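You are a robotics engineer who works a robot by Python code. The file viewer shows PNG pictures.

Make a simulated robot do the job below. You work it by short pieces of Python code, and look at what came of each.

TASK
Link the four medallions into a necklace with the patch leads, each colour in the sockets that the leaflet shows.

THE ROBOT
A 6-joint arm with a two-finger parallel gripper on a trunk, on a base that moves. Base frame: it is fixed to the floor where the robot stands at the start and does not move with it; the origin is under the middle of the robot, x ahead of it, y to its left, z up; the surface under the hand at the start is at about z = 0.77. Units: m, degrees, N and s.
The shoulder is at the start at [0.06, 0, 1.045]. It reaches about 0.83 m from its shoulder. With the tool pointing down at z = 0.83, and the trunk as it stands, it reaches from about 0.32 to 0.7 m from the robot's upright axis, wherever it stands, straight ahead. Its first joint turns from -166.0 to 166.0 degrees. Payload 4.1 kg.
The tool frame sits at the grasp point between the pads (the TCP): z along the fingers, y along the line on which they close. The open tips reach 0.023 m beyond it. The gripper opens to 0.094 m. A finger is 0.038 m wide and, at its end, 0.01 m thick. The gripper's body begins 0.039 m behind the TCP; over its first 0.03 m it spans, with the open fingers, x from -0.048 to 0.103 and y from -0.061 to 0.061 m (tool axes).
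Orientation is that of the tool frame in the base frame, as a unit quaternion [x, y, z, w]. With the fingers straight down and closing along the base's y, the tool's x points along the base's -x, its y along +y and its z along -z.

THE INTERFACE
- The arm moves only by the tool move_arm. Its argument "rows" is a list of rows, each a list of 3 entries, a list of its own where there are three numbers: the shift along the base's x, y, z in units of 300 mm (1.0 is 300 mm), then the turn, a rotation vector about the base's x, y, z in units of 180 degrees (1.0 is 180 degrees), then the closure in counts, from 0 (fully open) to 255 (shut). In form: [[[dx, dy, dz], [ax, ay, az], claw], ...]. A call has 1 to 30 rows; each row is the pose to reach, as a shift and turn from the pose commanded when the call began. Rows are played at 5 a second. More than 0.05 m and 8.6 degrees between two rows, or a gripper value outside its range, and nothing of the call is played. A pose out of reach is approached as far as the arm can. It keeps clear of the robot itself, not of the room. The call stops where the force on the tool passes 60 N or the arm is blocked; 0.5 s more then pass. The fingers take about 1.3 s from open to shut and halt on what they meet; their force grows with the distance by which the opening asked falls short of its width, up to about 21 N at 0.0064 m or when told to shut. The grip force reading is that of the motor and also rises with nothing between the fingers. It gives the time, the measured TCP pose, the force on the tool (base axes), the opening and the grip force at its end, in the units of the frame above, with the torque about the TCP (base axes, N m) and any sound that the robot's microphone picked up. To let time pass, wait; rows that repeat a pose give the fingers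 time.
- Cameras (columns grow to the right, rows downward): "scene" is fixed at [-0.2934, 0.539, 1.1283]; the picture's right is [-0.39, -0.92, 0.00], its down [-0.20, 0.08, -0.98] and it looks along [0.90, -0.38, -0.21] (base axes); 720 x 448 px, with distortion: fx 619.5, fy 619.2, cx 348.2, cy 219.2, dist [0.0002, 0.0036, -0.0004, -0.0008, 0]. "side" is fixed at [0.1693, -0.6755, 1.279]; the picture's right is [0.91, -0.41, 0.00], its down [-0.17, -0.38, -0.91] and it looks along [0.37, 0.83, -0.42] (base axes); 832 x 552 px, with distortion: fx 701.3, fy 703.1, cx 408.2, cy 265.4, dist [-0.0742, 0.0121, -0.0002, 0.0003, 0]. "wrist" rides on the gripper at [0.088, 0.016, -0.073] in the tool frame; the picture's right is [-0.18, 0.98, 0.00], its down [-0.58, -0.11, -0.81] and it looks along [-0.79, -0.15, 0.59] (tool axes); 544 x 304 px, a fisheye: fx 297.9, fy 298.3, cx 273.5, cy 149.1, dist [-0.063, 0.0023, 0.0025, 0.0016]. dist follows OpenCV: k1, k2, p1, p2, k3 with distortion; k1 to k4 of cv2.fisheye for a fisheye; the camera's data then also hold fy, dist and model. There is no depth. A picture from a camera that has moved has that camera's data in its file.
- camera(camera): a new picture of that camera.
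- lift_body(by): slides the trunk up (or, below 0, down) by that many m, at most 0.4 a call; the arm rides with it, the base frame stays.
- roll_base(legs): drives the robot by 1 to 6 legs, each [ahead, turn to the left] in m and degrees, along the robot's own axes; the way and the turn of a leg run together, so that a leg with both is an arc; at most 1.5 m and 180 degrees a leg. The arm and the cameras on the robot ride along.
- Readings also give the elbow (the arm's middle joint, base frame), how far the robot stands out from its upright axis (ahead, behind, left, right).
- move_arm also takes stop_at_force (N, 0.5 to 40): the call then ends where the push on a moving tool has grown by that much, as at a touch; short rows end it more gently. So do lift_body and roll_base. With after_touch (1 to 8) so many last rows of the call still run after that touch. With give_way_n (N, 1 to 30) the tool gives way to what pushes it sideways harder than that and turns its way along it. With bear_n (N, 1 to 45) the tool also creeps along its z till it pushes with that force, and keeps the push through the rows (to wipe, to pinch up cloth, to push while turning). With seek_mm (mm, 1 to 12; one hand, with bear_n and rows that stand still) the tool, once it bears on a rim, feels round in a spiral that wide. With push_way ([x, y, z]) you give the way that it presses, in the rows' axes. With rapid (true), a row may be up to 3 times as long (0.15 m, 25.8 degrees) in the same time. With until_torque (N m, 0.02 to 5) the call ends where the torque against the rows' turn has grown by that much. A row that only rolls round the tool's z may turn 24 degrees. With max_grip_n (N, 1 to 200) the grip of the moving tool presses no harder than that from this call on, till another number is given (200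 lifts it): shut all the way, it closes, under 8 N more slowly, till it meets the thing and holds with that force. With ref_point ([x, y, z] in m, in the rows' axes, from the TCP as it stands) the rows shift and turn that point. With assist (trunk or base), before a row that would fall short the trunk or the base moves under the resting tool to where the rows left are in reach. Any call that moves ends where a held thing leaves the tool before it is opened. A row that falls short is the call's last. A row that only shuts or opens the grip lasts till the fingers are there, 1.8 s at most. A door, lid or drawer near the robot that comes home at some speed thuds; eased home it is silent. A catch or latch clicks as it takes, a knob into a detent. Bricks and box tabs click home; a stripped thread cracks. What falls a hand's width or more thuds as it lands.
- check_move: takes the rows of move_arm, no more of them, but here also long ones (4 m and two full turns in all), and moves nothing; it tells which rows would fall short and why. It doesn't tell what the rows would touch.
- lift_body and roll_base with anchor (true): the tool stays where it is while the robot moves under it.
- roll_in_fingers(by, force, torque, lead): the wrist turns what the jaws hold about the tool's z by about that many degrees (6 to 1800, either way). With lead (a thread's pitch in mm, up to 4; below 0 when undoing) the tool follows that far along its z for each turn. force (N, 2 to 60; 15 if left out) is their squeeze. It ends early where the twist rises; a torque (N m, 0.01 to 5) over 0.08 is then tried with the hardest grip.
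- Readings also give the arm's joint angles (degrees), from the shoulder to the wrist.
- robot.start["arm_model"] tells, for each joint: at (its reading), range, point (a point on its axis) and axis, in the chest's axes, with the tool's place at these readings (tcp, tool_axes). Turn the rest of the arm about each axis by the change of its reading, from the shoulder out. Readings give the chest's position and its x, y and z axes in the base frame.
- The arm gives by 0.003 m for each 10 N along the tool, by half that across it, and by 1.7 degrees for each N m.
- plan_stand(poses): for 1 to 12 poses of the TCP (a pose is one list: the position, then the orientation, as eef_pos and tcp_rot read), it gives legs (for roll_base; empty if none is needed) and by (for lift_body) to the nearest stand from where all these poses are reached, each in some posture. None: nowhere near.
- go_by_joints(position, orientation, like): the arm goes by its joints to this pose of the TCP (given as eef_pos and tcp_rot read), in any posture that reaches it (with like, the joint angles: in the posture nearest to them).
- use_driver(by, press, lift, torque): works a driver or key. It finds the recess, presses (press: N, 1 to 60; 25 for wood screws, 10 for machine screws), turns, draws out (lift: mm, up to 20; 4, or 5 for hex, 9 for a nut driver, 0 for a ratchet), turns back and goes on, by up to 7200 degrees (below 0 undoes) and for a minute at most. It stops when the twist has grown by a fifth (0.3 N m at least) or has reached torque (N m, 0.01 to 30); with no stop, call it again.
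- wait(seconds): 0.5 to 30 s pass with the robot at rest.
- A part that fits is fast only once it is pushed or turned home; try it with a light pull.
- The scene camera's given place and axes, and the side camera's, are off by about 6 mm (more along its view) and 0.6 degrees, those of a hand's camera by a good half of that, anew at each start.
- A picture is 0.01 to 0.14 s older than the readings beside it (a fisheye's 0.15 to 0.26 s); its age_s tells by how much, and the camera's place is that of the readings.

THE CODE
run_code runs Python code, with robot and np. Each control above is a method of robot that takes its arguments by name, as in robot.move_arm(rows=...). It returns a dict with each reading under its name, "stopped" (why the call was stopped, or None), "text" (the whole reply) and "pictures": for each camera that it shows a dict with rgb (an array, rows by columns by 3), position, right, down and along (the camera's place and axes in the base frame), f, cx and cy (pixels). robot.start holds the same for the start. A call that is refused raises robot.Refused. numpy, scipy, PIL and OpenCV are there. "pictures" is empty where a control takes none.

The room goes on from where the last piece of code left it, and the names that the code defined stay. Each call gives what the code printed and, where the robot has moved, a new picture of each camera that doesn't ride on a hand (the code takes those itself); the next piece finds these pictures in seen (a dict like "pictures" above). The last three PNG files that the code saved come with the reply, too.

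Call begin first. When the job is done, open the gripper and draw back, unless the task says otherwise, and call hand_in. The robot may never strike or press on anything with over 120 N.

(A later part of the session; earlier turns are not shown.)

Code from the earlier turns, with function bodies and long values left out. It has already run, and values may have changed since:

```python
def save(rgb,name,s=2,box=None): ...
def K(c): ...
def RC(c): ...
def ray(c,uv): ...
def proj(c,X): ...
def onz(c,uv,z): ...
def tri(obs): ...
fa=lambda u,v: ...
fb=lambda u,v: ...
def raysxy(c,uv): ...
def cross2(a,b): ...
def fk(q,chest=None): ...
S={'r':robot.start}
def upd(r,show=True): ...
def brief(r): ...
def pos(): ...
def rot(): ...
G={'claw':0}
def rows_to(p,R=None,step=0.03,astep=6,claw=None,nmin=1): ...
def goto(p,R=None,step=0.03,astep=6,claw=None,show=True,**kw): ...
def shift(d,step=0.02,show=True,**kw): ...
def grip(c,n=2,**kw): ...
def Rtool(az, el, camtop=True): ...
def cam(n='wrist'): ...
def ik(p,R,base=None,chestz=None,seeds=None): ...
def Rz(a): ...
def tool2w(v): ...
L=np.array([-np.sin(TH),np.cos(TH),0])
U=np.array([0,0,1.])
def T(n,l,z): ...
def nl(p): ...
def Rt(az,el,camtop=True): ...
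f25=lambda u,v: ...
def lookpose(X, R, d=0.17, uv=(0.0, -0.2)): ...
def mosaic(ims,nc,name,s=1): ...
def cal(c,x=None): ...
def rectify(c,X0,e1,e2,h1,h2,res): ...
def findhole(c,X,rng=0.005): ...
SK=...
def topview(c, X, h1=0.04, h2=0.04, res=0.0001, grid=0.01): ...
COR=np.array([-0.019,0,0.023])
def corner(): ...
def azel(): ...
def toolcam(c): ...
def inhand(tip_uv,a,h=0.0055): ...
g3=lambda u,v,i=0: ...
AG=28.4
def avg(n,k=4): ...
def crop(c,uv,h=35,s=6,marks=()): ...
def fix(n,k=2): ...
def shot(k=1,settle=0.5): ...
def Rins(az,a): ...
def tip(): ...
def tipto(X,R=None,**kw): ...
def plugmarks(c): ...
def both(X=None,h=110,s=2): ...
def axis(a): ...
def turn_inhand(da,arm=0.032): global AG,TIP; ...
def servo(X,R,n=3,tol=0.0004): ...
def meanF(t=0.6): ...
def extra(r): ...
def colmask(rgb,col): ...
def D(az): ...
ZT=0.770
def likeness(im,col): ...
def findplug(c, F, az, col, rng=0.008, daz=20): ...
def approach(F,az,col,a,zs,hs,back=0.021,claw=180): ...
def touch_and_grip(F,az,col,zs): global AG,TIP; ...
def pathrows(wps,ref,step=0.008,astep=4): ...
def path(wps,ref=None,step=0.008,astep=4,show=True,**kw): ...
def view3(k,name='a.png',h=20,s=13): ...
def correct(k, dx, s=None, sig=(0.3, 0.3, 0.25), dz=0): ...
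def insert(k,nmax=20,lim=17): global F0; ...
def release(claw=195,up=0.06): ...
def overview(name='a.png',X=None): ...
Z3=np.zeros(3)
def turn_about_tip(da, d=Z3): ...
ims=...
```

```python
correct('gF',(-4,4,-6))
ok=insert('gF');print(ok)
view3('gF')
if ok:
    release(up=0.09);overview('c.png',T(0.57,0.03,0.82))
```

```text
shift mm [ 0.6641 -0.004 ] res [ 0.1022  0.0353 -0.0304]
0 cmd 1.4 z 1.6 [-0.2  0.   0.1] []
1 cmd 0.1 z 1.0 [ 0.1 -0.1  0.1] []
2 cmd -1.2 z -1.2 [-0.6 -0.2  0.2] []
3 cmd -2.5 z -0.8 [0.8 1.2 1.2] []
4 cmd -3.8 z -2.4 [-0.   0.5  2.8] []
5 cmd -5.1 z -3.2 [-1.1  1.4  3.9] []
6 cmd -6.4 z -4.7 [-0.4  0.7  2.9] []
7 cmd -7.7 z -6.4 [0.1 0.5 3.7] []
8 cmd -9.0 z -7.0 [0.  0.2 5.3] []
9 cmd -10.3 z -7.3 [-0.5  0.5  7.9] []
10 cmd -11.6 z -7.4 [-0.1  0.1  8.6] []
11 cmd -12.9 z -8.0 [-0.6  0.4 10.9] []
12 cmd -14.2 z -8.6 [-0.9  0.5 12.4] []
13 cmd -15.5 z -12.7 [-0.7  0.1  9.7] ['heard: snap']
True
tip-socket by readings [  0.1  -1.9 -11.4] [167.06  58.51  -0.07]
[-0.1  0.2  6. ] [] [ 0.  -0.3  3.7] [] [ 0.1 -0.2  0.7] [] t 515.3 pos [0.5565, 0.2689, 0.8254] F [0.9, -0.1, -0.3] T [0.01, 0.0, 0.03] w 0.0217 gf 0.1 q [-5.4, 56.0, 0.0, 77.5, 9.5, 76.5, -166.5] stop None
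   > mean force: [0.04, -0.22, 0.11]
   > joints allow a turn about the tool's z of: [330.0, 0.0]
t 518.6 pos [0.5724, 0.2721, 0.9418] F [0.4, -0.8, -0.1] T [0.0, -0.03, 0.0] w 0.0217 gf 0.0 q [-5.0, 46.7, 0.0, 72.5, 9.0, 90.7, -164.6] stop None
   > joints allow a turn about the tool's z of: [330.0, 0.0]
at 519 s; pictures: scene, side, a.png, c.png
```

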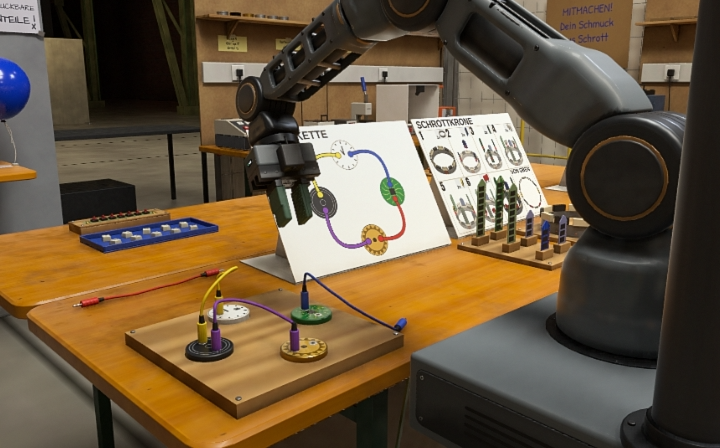

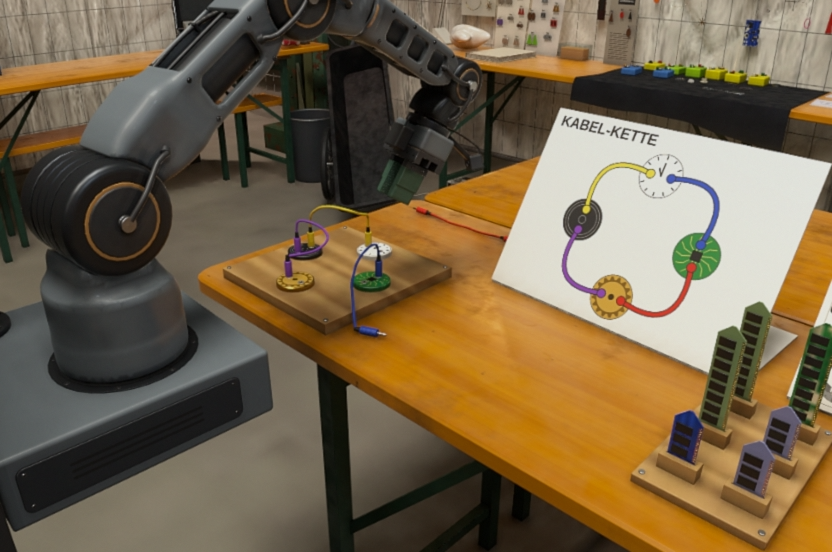

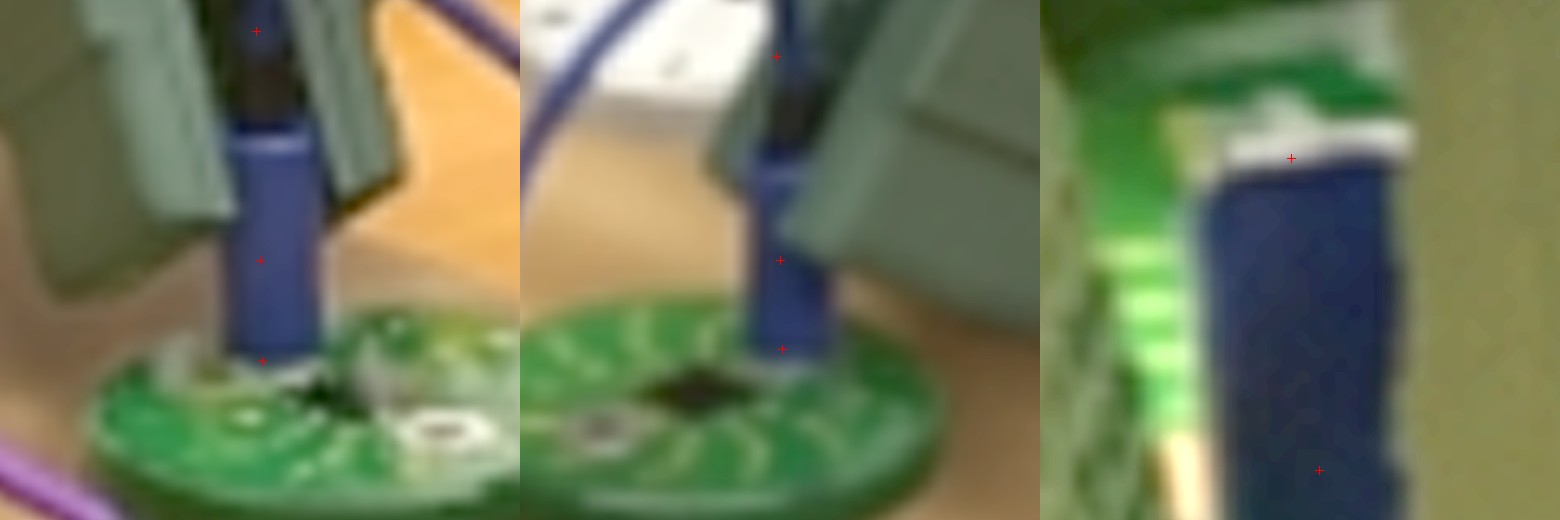

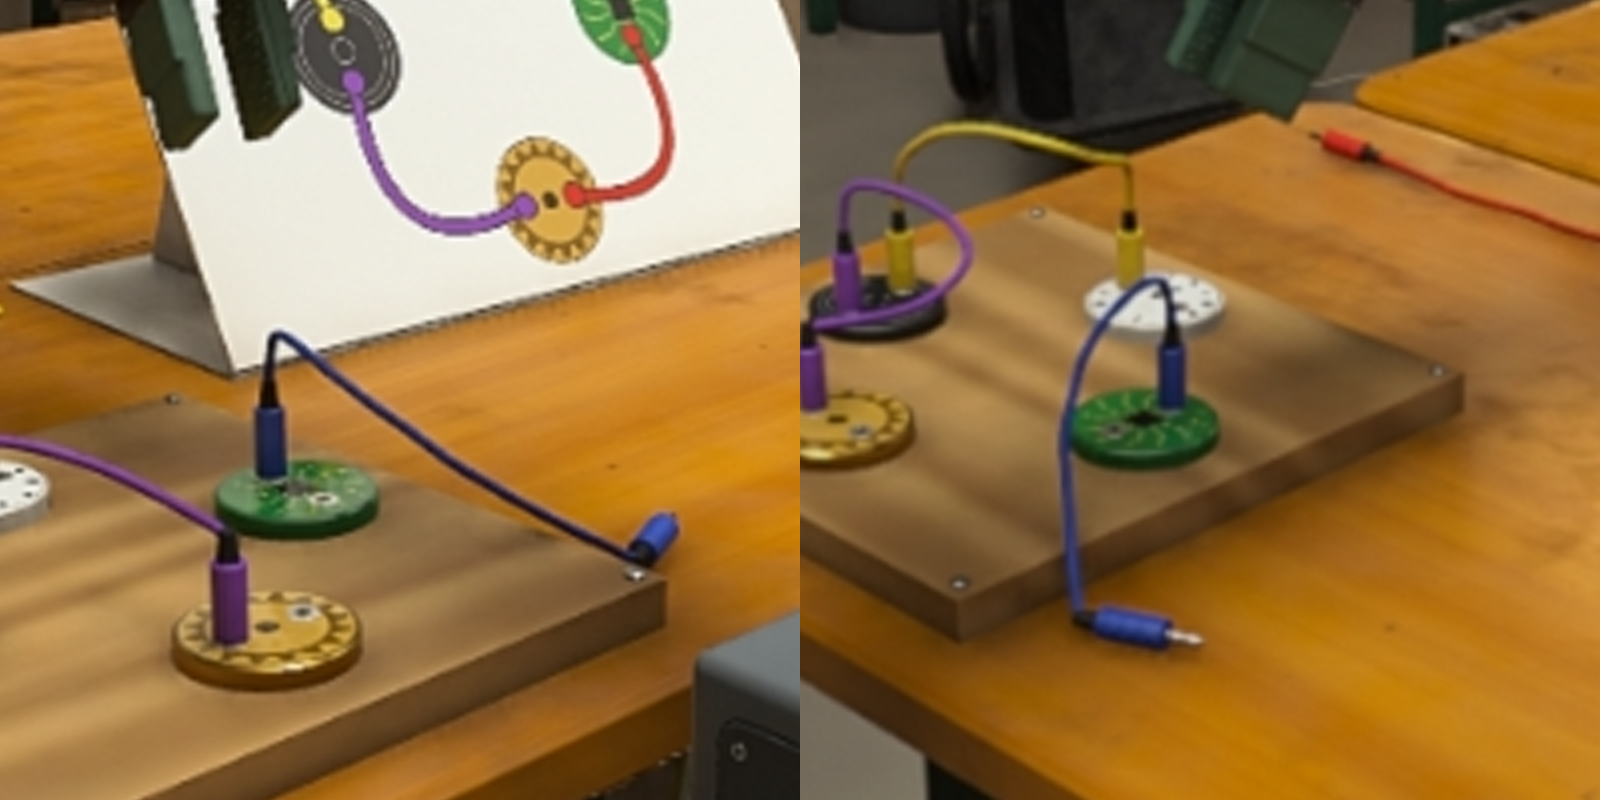

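```python
G['claw']=0
a,b=fix('scene'),fix('side')
c0=proj(b,T(0.57,0.03,0.82))
for p in [(1078,620),(1168,635),(1203,640)]: print(nl(onz(b,c0+(np.array(p)-[1200,400])/4,ZT+0.0055)))
R=Rt(115,95,False)
r=path([(T(0.58,0.02,0.96),Rt(140,90,False)),(lookpose(T(0.49,-0.03,0.775),R,0.24,(0,-0.2)),R)],Z3,step=0.02,astep=5)
w=shot(2)
mosaic([topview(w,T(0.49,-0.01,ZT+0.0055),0.06,0.06,0.000125)],1,'b.png');save(w['rgb'],'a.png',2)
for azz,X in [(-65,T(0.485,-0.025,ZT)),(-25,T(0.545,-0.057,ZT)),(-35,T(0.545,-0.057,ZT))]:
    Rp=Rt(azz,33);print(azz,ik(X-Rp@COR,Rp))
```

```text
[ 0.4789 -0.0055  0.7755]
[ 0.4951 -0.0356  0.7755]
[ 0.5017 -0.0467  0.7755]
t 522.4 pos [0.5051, 0.0807, 0.8828] F [-0.2, -0.5, 0.2] T [-0.03, 0.01, 0.01] w 0.0941 gf 0.1 q [12.7, 18.7, 0.0, 128.4, -7.3, 30.2, -121.9] stop None
   > joints allow a turn about the tool's z of: [290.0, -50.0]
-65 [array([-24.8,  45.3,   0. , 134.1, -90.2,  57. ,  -0.7])]
-25 [array([  -2.9,   44.8,    0. ,  141.4, -154.2,   62.5,    3.2])]
-35 [array([  -8. ,   44.9,    0. ,  138.7, -138.9,   59.6,    2.7])]
at 523 s; pictures: scene, side, b.png, a.png
```

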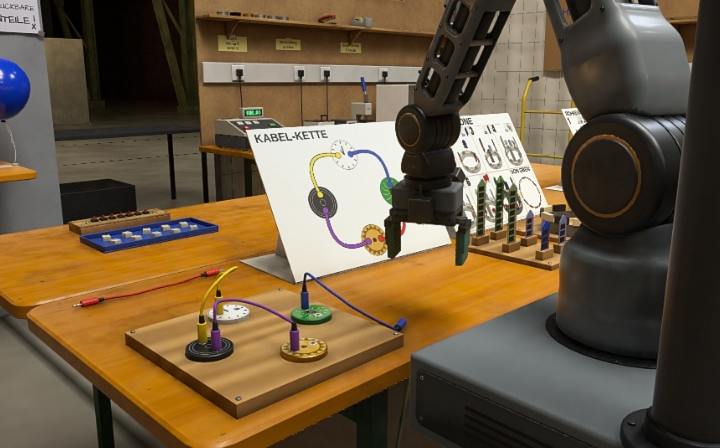

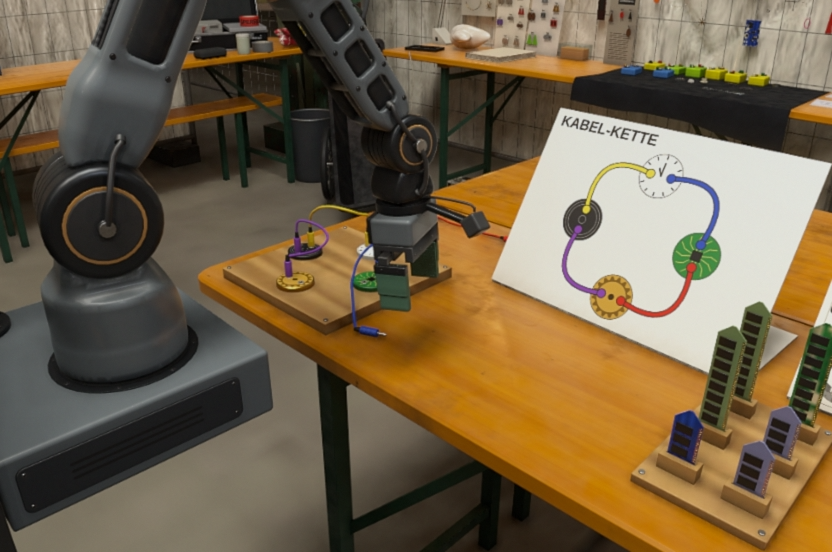

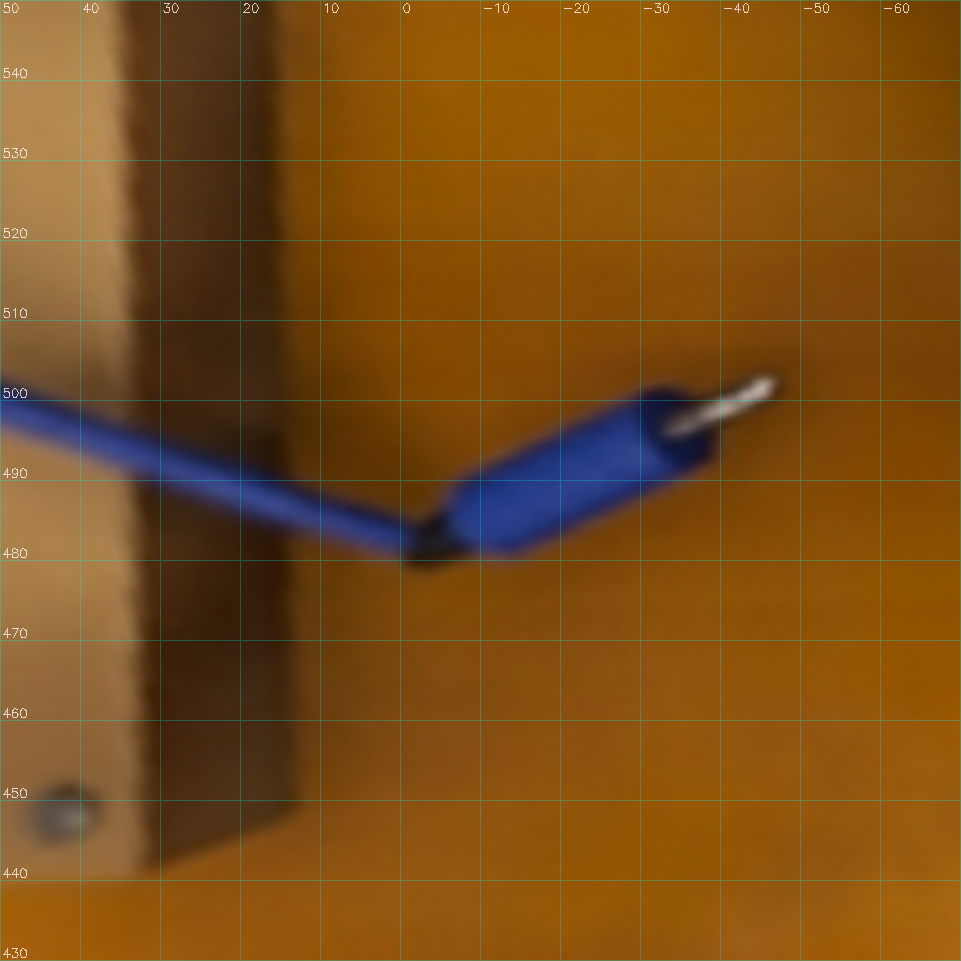

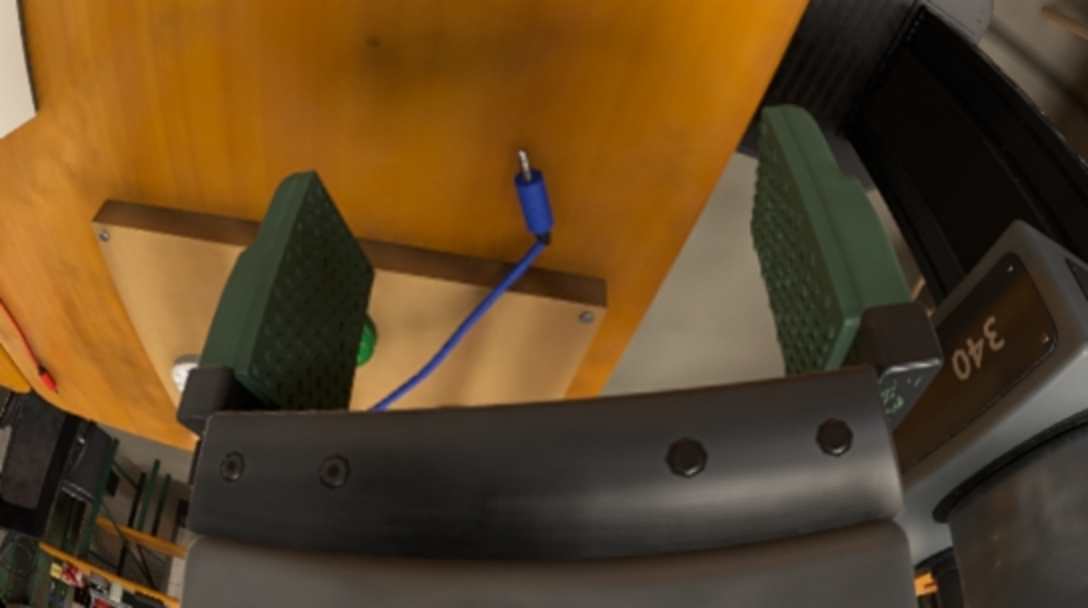

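```python
F,az,im=findplug(w,T(0.4965,-0.034,ZT+0.0055),-65,'b')
F=T(0.4965,-0.034,ZT+0.0055);az=-65
R=Rt(az+180,90,False)
G['claw']=185
path([(F+U*0.07,R)],Z3,step=0.01,show=False);w=shot()
path([(F+U*0.036,R)],Z3,step=0.006,show=False,stop_at_force=3);w0=shot()
print(nl(pos()-F))
shift([0,0,-(pos()[2]-ZT-0.023-0.004)],step=0.003,show=False,stop_at_force=3)
r=shift([0,0,-0.008],step=0.0006,stop_at_force=2.0,show=False);w1=shot();print(r['stopped'],pos()[2]-0.023)
shift([0,0,0.0005],show=False)
grip(255,3);w2=shot()
mosaic([c['rgb'][0:220,170:370] for c in (w0,w1,w2)],3,'a.png',2.5)
```

```text
plug front [ 0.4963 -0.0345  0.7755] az -65.0 score 0.85
[-0.0002  0.0006  0.037 ]
stopped in row 9: the force on the tool changed by as much as was asked; the commanded pose now lies on the row's line, as far along as the tool got 0.7701
t 533.5 pos [0.4776, 0.1351, 0.7931] F [0.7, 0.6, -0.2] T [-0.02, -0.01, 0.02] w 0.0106 gf 20.7 q [4.8, 33.3, 0.0, 128.9, -0.8, 17.6, -119.5] stop None
   > mean force: [-0.05, 0.09, 0.27]
   > joints allow a turn about the tool's z of: [290.0, -50.0]
at 534 s; pictures: scene, side, a.png
```

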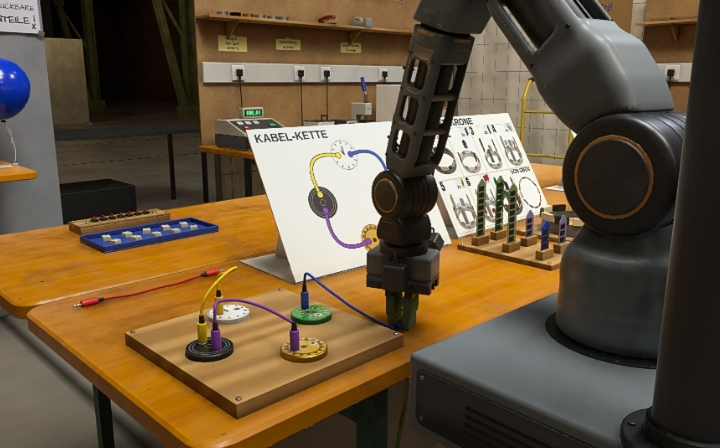

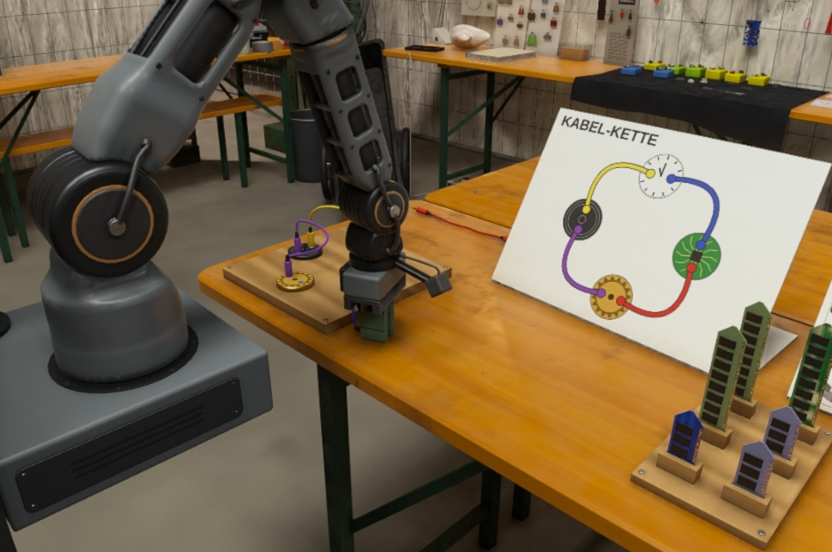

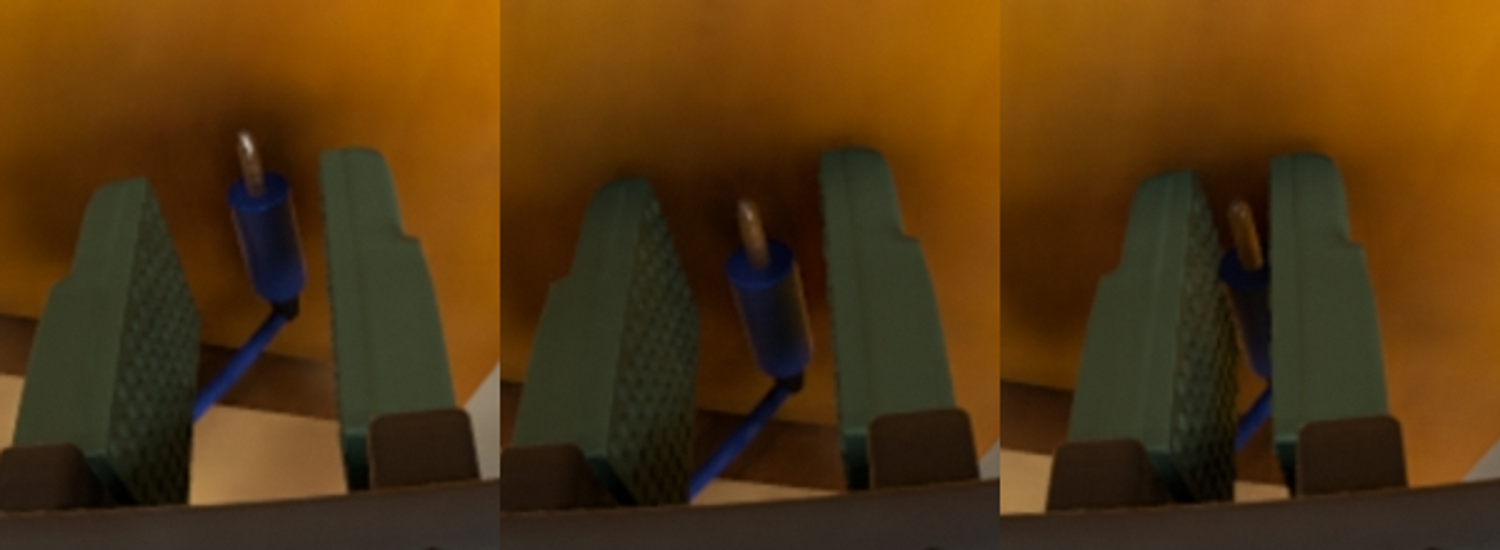

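```python
HG=np.array([-0.037,0,0.0175])
gf=SK['gF'].copy();gf[2]=0
def hp(aa,r,z): return gf+D(aa)*r+U*z
zz=ZT+0.0055
path([(hp(216,0.137,zz+0.012),Rt(115,90,False)),(hp(250,0.14,zz+0.012),Rt(125,90,False)),(hp(282,0.14,zz+0.012),Rt(125,90,False))],HG,step=0.006,astep=3,stop_at_force=3)
ims=both(T(0.56,-0.01,0.82),100,3)
upd(robot.wait(seconds=2),False)
path([(hp(246,0.137,zz+0.012),Rt(143,90,False)),(hp(246,0.137,zz+0.001),Rt(143,90,False))],HG,step=0.005,astep=3,stop_at_force=3)
grip(212,3);w0=shot();grip(170,2);w1=shot()
shift([0,0,0.05],step=0.01,show=False);w2=shot()
ims+=both(T(0.56,-0.01,0.82),100,3)
mosaic([c['rgb'][0:220,170:370] for c in (w0,w1,w2)],3,'a.png',2.5);mosaic(ims,2,'b.png')
```

```text
t 541.6 pos [0.637, 0.1279, 0.8054] F [-0.3, 0.8, 0.1] T [-0.01, 0.01, -0.03] w 0.0106 gf 21.1 q [10.2, 47.4, 0.0, 93.8, -0.1, 38.9, -135.4] stop None
   > joints allow a turn about the tool's z of: [300.0, -30.0]
t 548.3 pos [0.5585, 0.1219, 0.7951] F [-1.1, 1.0, -0.1] T [-0.01, -0.01, 0.02] w 0.0106 gf 21.2 q [9.5, 40.2, 0.0, 112.5, 0.0, 27.4, -153.0] stop None
   > joints allow a turn about the tool's z of: [320.0, -20.0]
t 549.2 pos [0.5585, 0.1218, 0.7951] F [0.1, -0.6, 0.6] T [0.04, 0.0, 0.0] w 0.0157 gf 0.0 q [9.5, 40.2, 0.0, 112.5, 0.0, 27.4, -153.0] stop None
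   > mean force: [0.11, -0.39, -0.13]
   > joints allow a turn about the tool's z of: [320.0, -20.0]
t 550.7 pos [0.5585, 0.1219, 0.795] F [-1.5, -0.1, 0.3] T [-0.02, 0.04, -0.03] w 0.0317 gf 0.1 q [9.5, 40.2, 0.0, 112.5, 0.0, 27.4, -153.0] stop None
   > mean force: [-0.05, -0.01, 0.09]
   > joints allow a turn about the tool's z of: [320.0, -20.0]
at 553 s; pictures: scene, side, a.png, b.png
```

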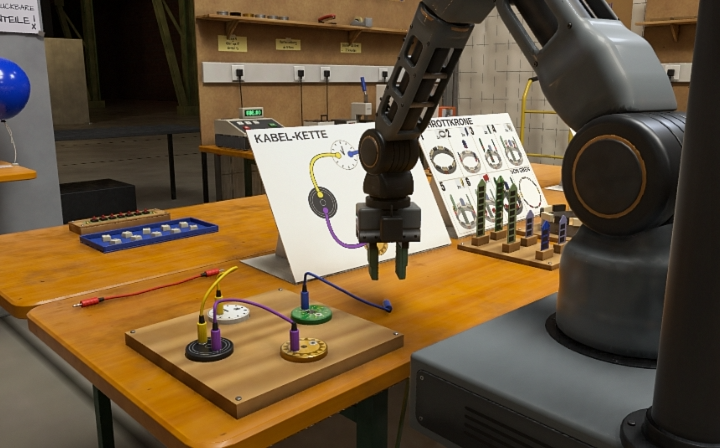

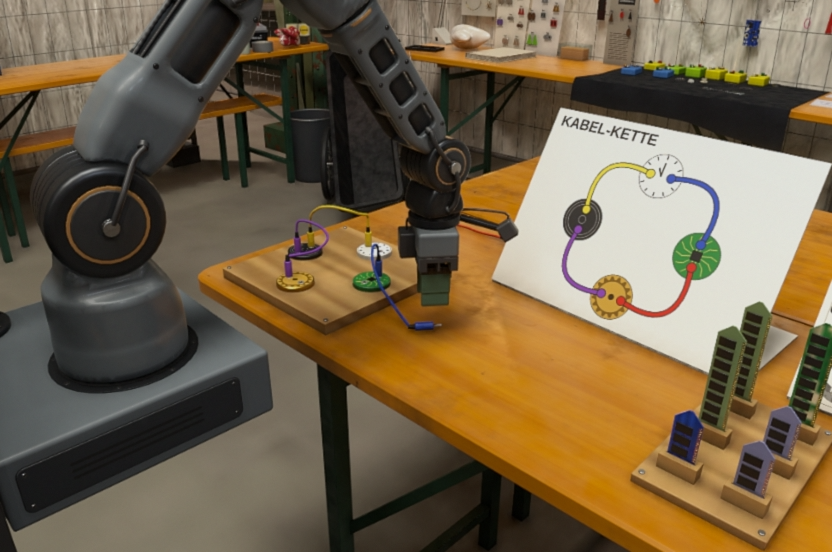

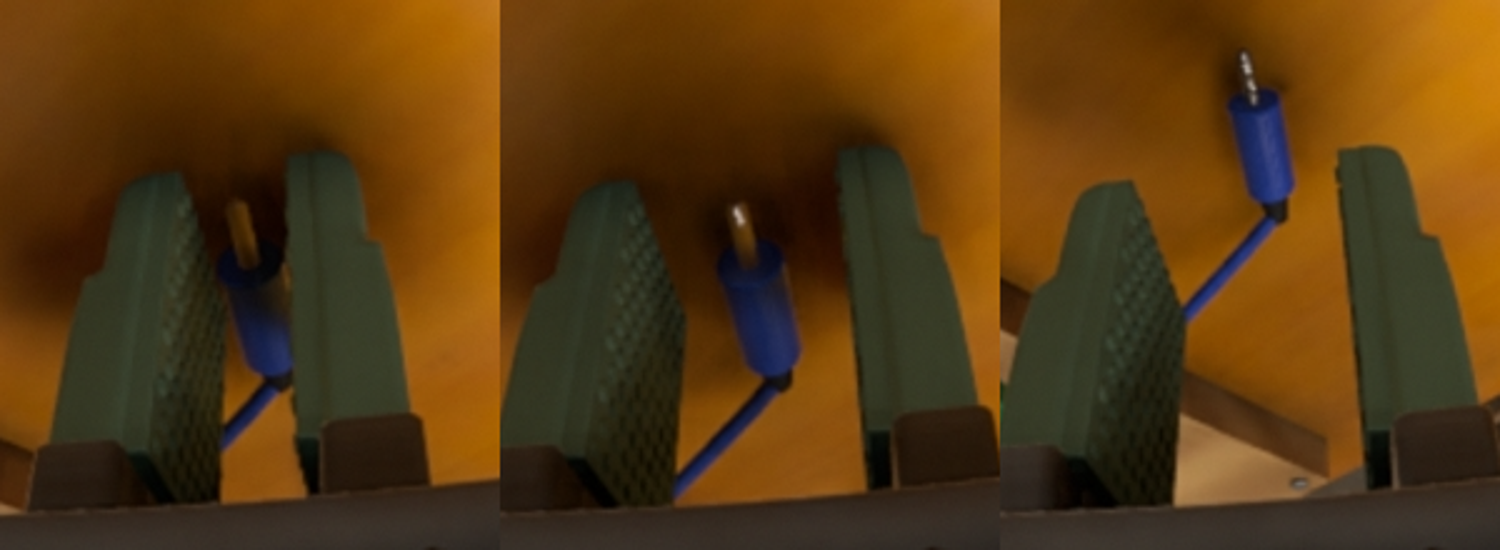

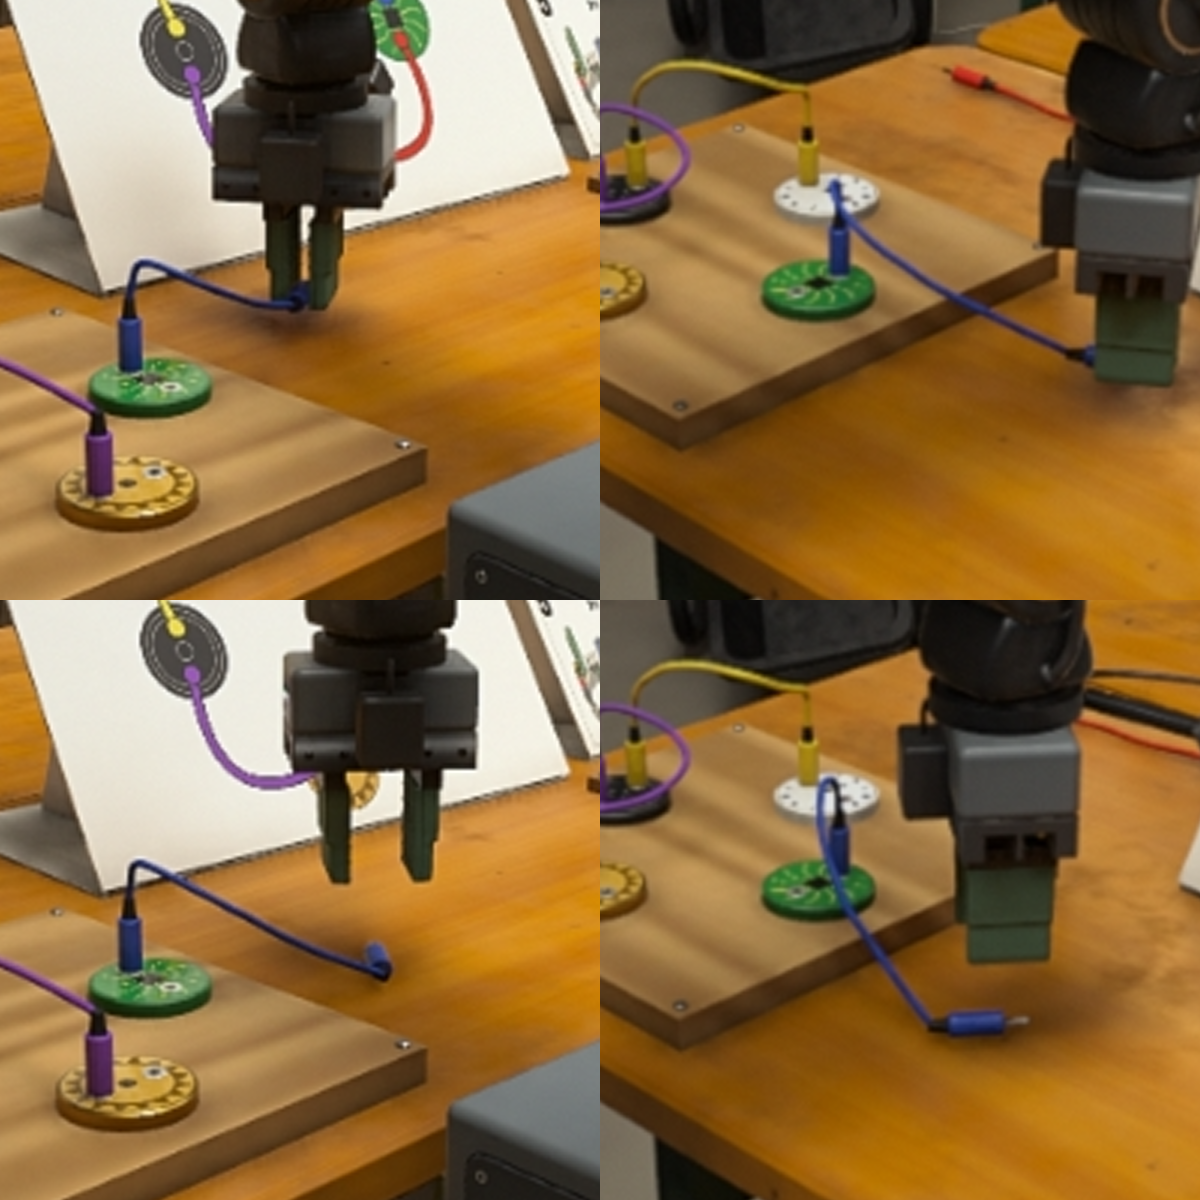

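```python
def simjoints(wps,ref,step=0.02,astep=6):
    q=np.array(S['r']['joint angles'],float);out=[]
    for p,R in pathrows(wps,ref,step,astep):
        s=ik(p,R,seeds=[q])
        if not s: out.append(None);continue
        q=s[0];out.append(q)
    for o in out: print(o)
F,az,im=findplug(w2,hp(246,0.137,zz)+D(-37)*0.037,-37,'b')
Rp=Rt(az,33);X=F-D(az)*0.0205
wps=[(np.r_[pos()[:2],0.90],rot()),(np.r_[X[:2],0.87]-Rp@COR,Rp)]
simjoints(wps,Z3)
r=path(wps,Z3,step=0.015,astep=3)
w=shot(2);F,az,im=findplug(w,F,az,'b');save(w['rgb'],'a.png',2)
```

```text
plug front [ 0.5701 -0.0742  0.7755] az -37.0 score 0.84
[   9.5   30.3    0.   113.4    0.3   36.4 -153.2]
[   9.5   27.7    0.   113.3    0.3   39.1 -153.1]
[   9.5   25.3    0.   113.     0.2   41.9 -153.1]
[   8.2   23.     0.   117.    -4.4   35.2 -148.1]
[   6.8   21.     0.   121.   -11.5   28.7 -140.5]
[   5.2   19.3    0.   124.7  -22.8   23.  -128.6]
[   3.5   18.1    0.   128.2  -40.9   18.7 -109.7]
[  1.8  17.4   0.  131.5 -66.2  17.2 -83.4]
[ -0.   17.2   0.  134.5 -90.8  19.5 -57.6]
[  -1.9   17.6    0.   137.2 -107.7   24.7  -39.3]
[  -3.8   18.6    0.   139.5 -117.8   31.5  -27.5]
[  -5.7   20.3    0.   141.4 -123.8   39.2  -19.5]
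[  -7.6   22.6    0.   142.9 -127.4   47.3  -13.8]
t 558.2 pos [0.5324, 0.1298, 0.9007] F [0.4, -0.9, 0.2] T [0.02, 0.03, 0.0] w 0.0317 gf 0.0 q [-7.9, 22.2, 0.0, 143.0, -126.3, 47.1, -14.8] stop None
   > joints allow a turn about the tool's z of: [180.0, -150.0]
plug front [ 0.5694 -0.0742  0.7755] az -38.0 score 0.92
at 559 s; pictures: scene, side, a.png
```

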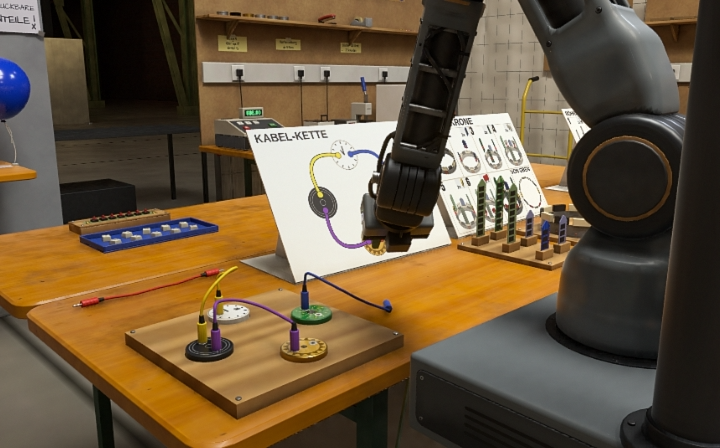

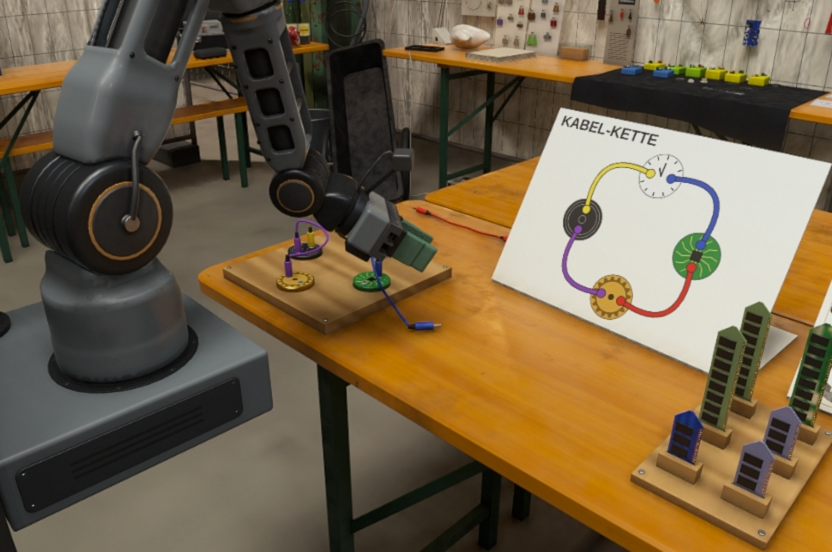

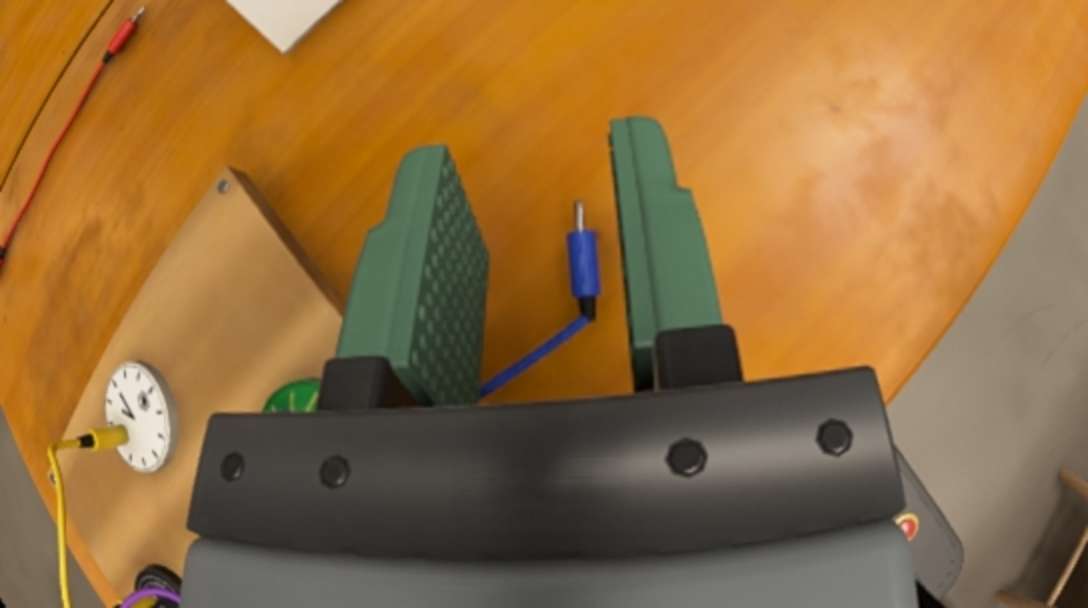

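```python
F,az=approach(F,az,'b',32,ZT,(0.05,0.025,0.012,0.007),back=0.021,claw=182)
overview('c.png',T(0.55,0.0,0.82))
import shutil;shutil.copy('a.png','b.png')
print(touch_and_grip(F,az,'b',ZT))
```

```text
plug front [ 0.5691 -0.0745  0.7755] az -38.0 score 0.94
  corner behind front 20.9, lateral -0.6, height 51.0 [-37.82  31.75   0.09]
plug front [ 0.5696 -0.0746  0.7755] az -38.0 score 0.94
  corner behind front 21.2, lateral 0.2, height 23.7 [-37.83  31.92  -0.35]
plug front [ 0.5694 -0.0745  0.7755] az -38.0 score 0.94
  corner behind front 21.0, lateral 0.8, height 12.8 [-38.27  32.07   0.25]
plug front [ 0.5691 -0.0745  0.7755] az -38.0 score 0.94
  corner behind front 21.0, lateral 0.4, height 5.5 [-38.01  32.06  -0.25]
touch corner h -1.1
plug front [ 0.5673 -0.0762  0.7755] az -39.0 score 0.93
  corner behind front 20.6, lateral -2.3 [-37.98  31.99  -0.22]
t 571.9 pos [0.5316, 0.132, 0.7989] F [-0.2, -0.4, -0.5] T [0.01, 0.02, -0.01] w 0.0108 gf 21.3 q [-8.6, 45.8, 0.0, 136.4, -134.9, 59.6, 2.2] stop None
   > mean force: [-0.18, 0.0, 0.21]
   > joints allow a turn about the tool's z of: [170.0, -170.0]
TIP [0.003  0.     0.0478] 31.99 width 0.0108
True
at 574 s; pictures: scene, side, c.png, b.png, a.png
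```

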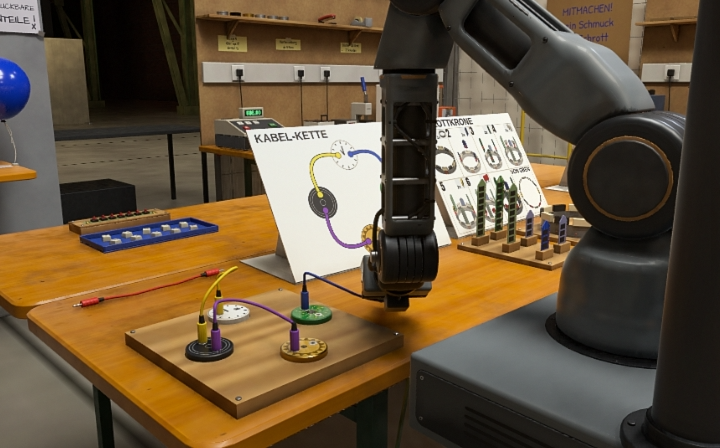

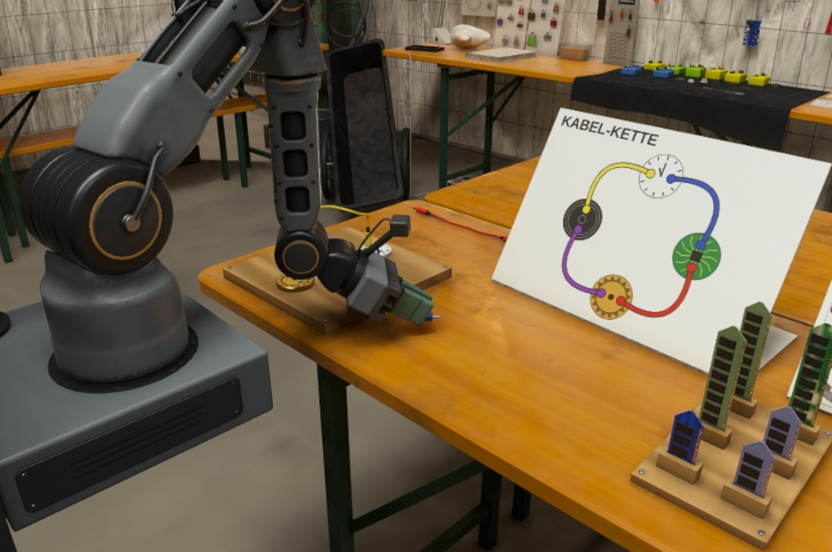

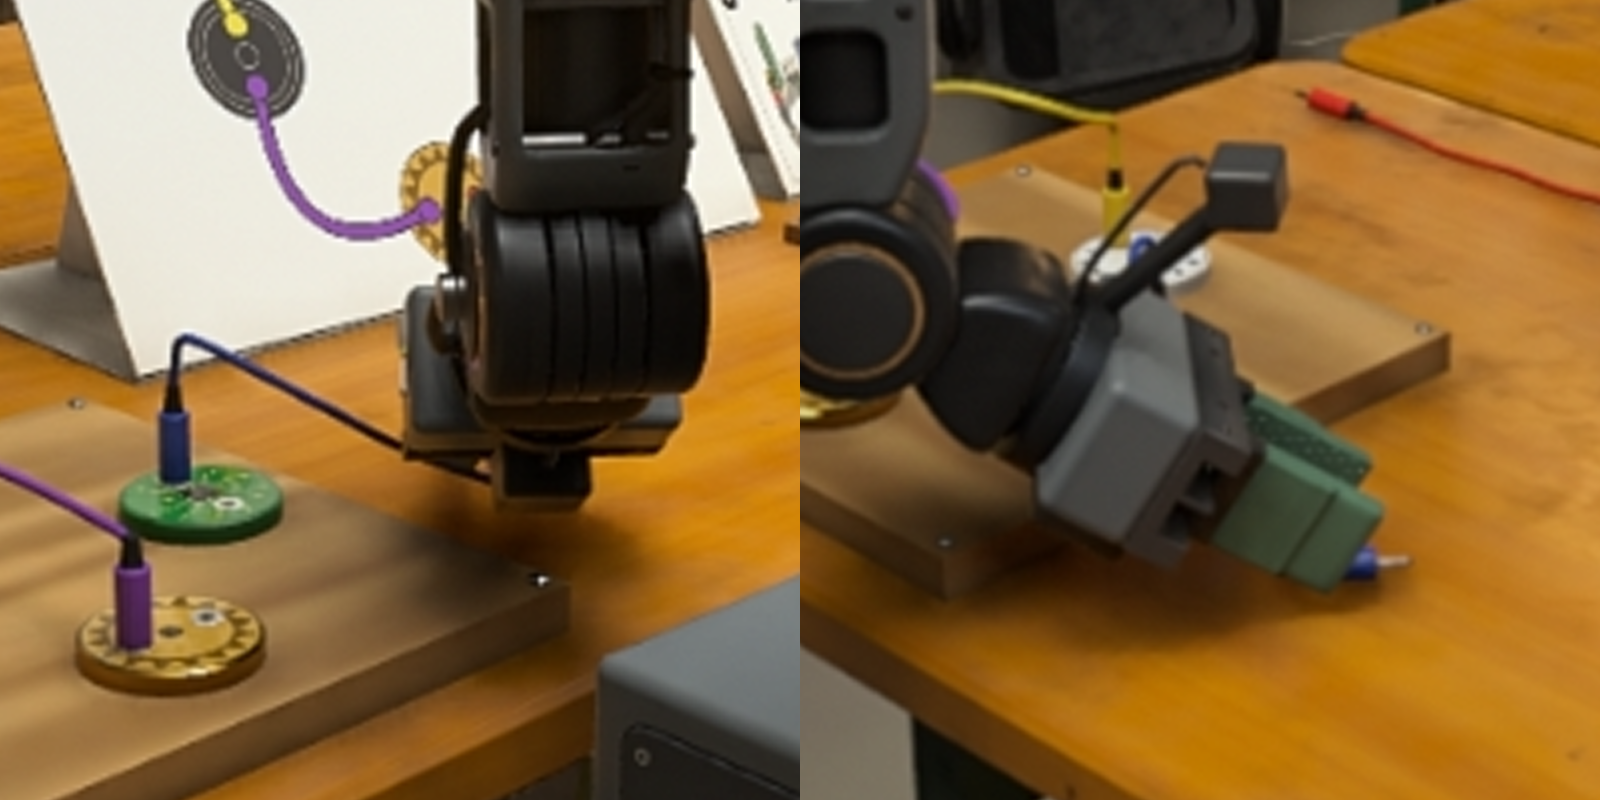

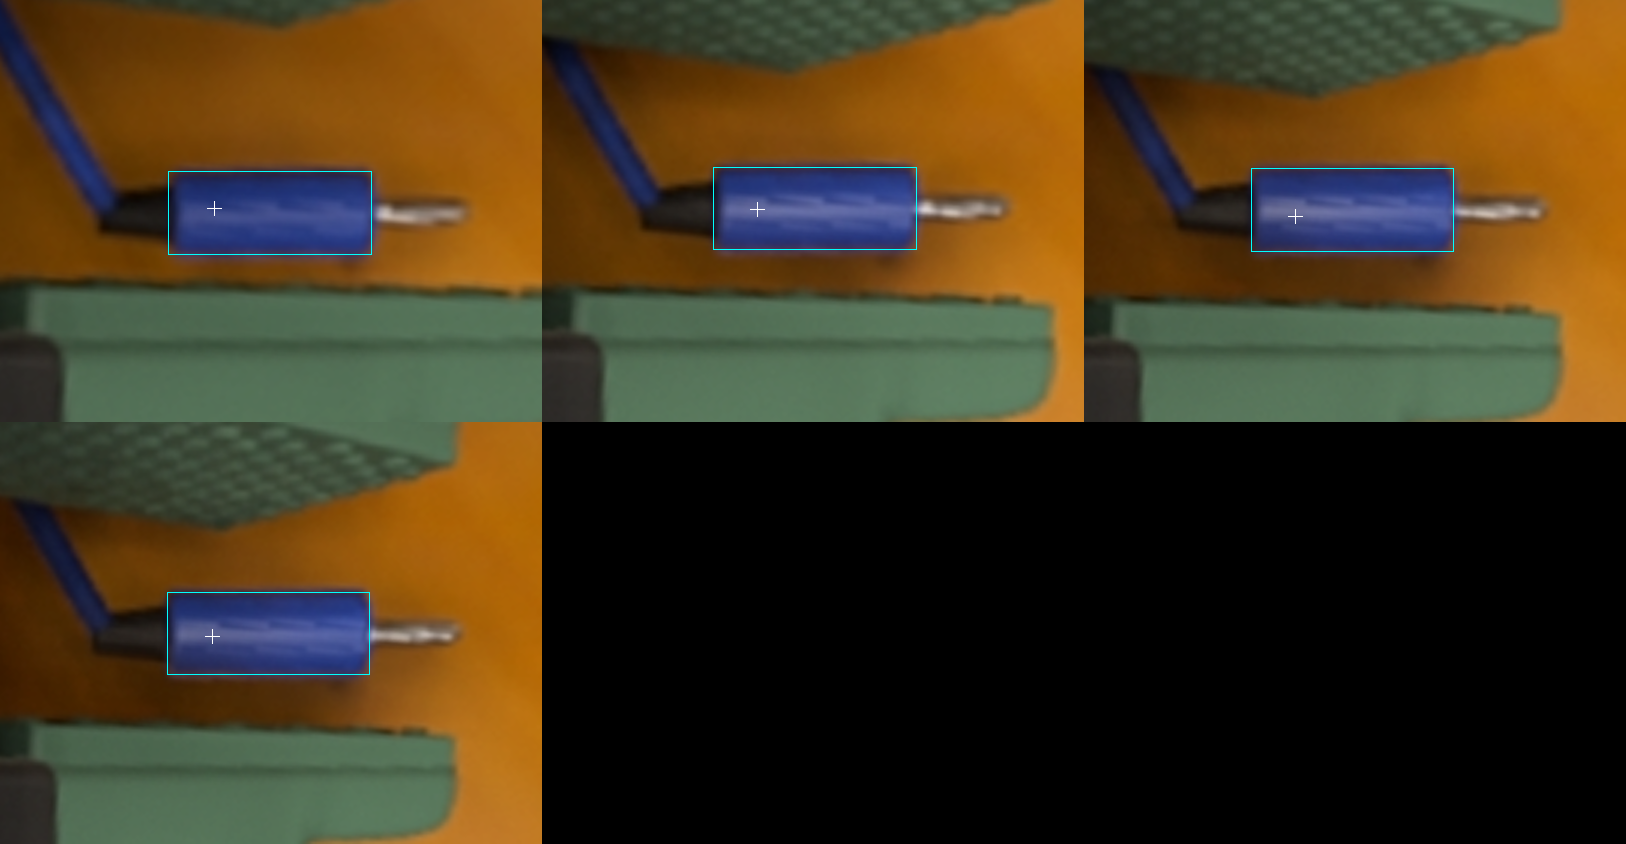

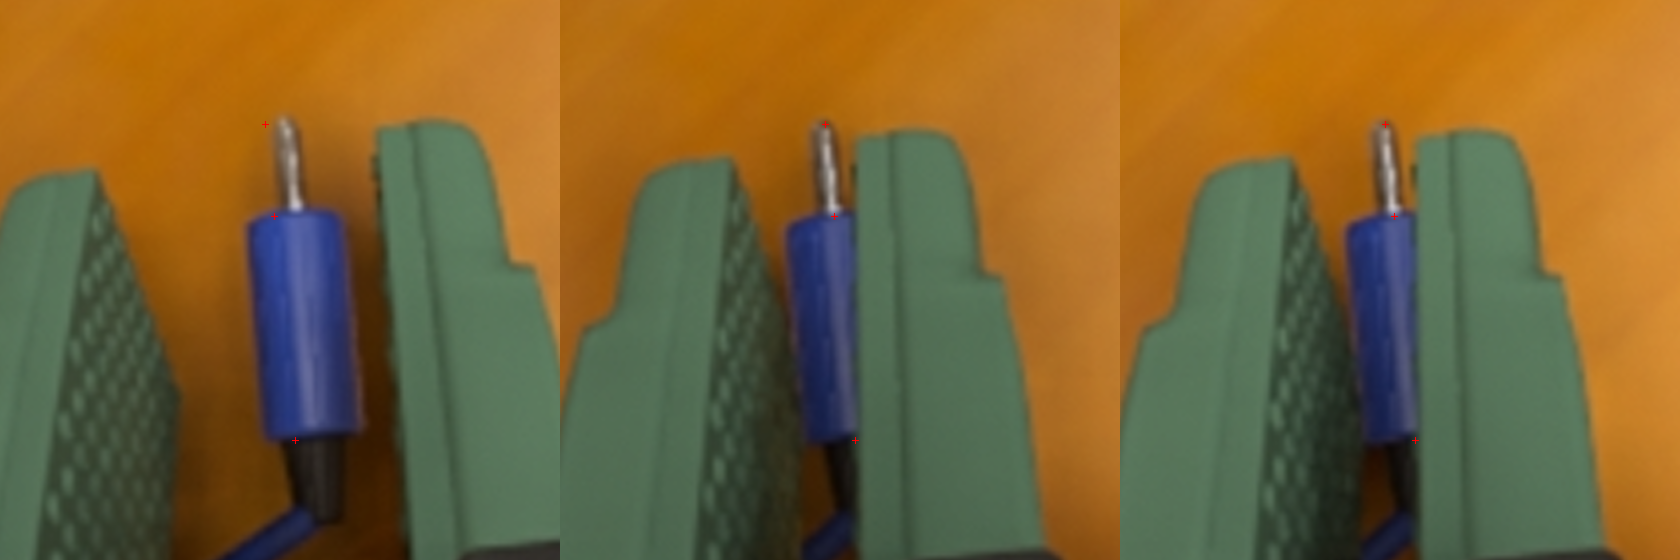

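```python
turn_inhand(2.0)
r=path([(T(0.585,-0.06,0.81),Rt(-38,45)),(T(0.575,-0.04,0.83),Rt(-38,90)),(T(0.585,-0.025,0.845),Rins(142,AG))],step=0.006,astep=2.5,stop_at_force=4)
ims=both(T(0.6,0.03,0.85),100,3)
if r is not None and not r['stopped']:
    r=path([(T(0.64,0.03,0.85),Rins(140,AG)),(T(0.668,0.095,0.84),Rins(136,AG)),(SK['wR']+U*0.022-L*0.005,Rins(135,AG))],step=0.005,astep=2.5,stop_at_force=4)
    ims+=both(T(0.6,0.03,0.85),100,3)
    w=shot()
    path([(SK['wR']+U*0.009,Rins(135,AG))],step=0.004,stop_at_force=4,show=False);w=shot()
    path([(SK['wR']+U*0.003,Rins(135,AG))],step=0.003,stop_at_force=3,show=False)
    view3('wR')
mosaic(ims,2,'b.png')
```

```text
t 582.7 pos [0.5812, 0.1648, 0.8877] F [-0.6, -0.1, 0.8] T [-0.01, -0.01, -0.02] w 0.0108 gf 20.9 q [10.2, 46.9, 0.0, 83.6, 15.1, 80.7, -159.6] stop None
   > joints allow a turn about the tool's z of: [330.0, -10.0]
t 592.0 pos [0.5969, 0.3455, 0.8582] F [-0.4, 0.6, -0.3] T [-0.03, -0.02, 0.05] w 0.0108 gf 21.0 q [-5.8, 61.4, 0.0, 61.4, 25.9, 81.8, -139.1] stop None
   > joints allow a turn about the tool's z of: [310.0, -30.0]
tip-socket by readings [0.2 0.7 2.6] [134.03  56.23  -0.42]
at 596 s; pictures: scene, side, a.png, b.png
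```

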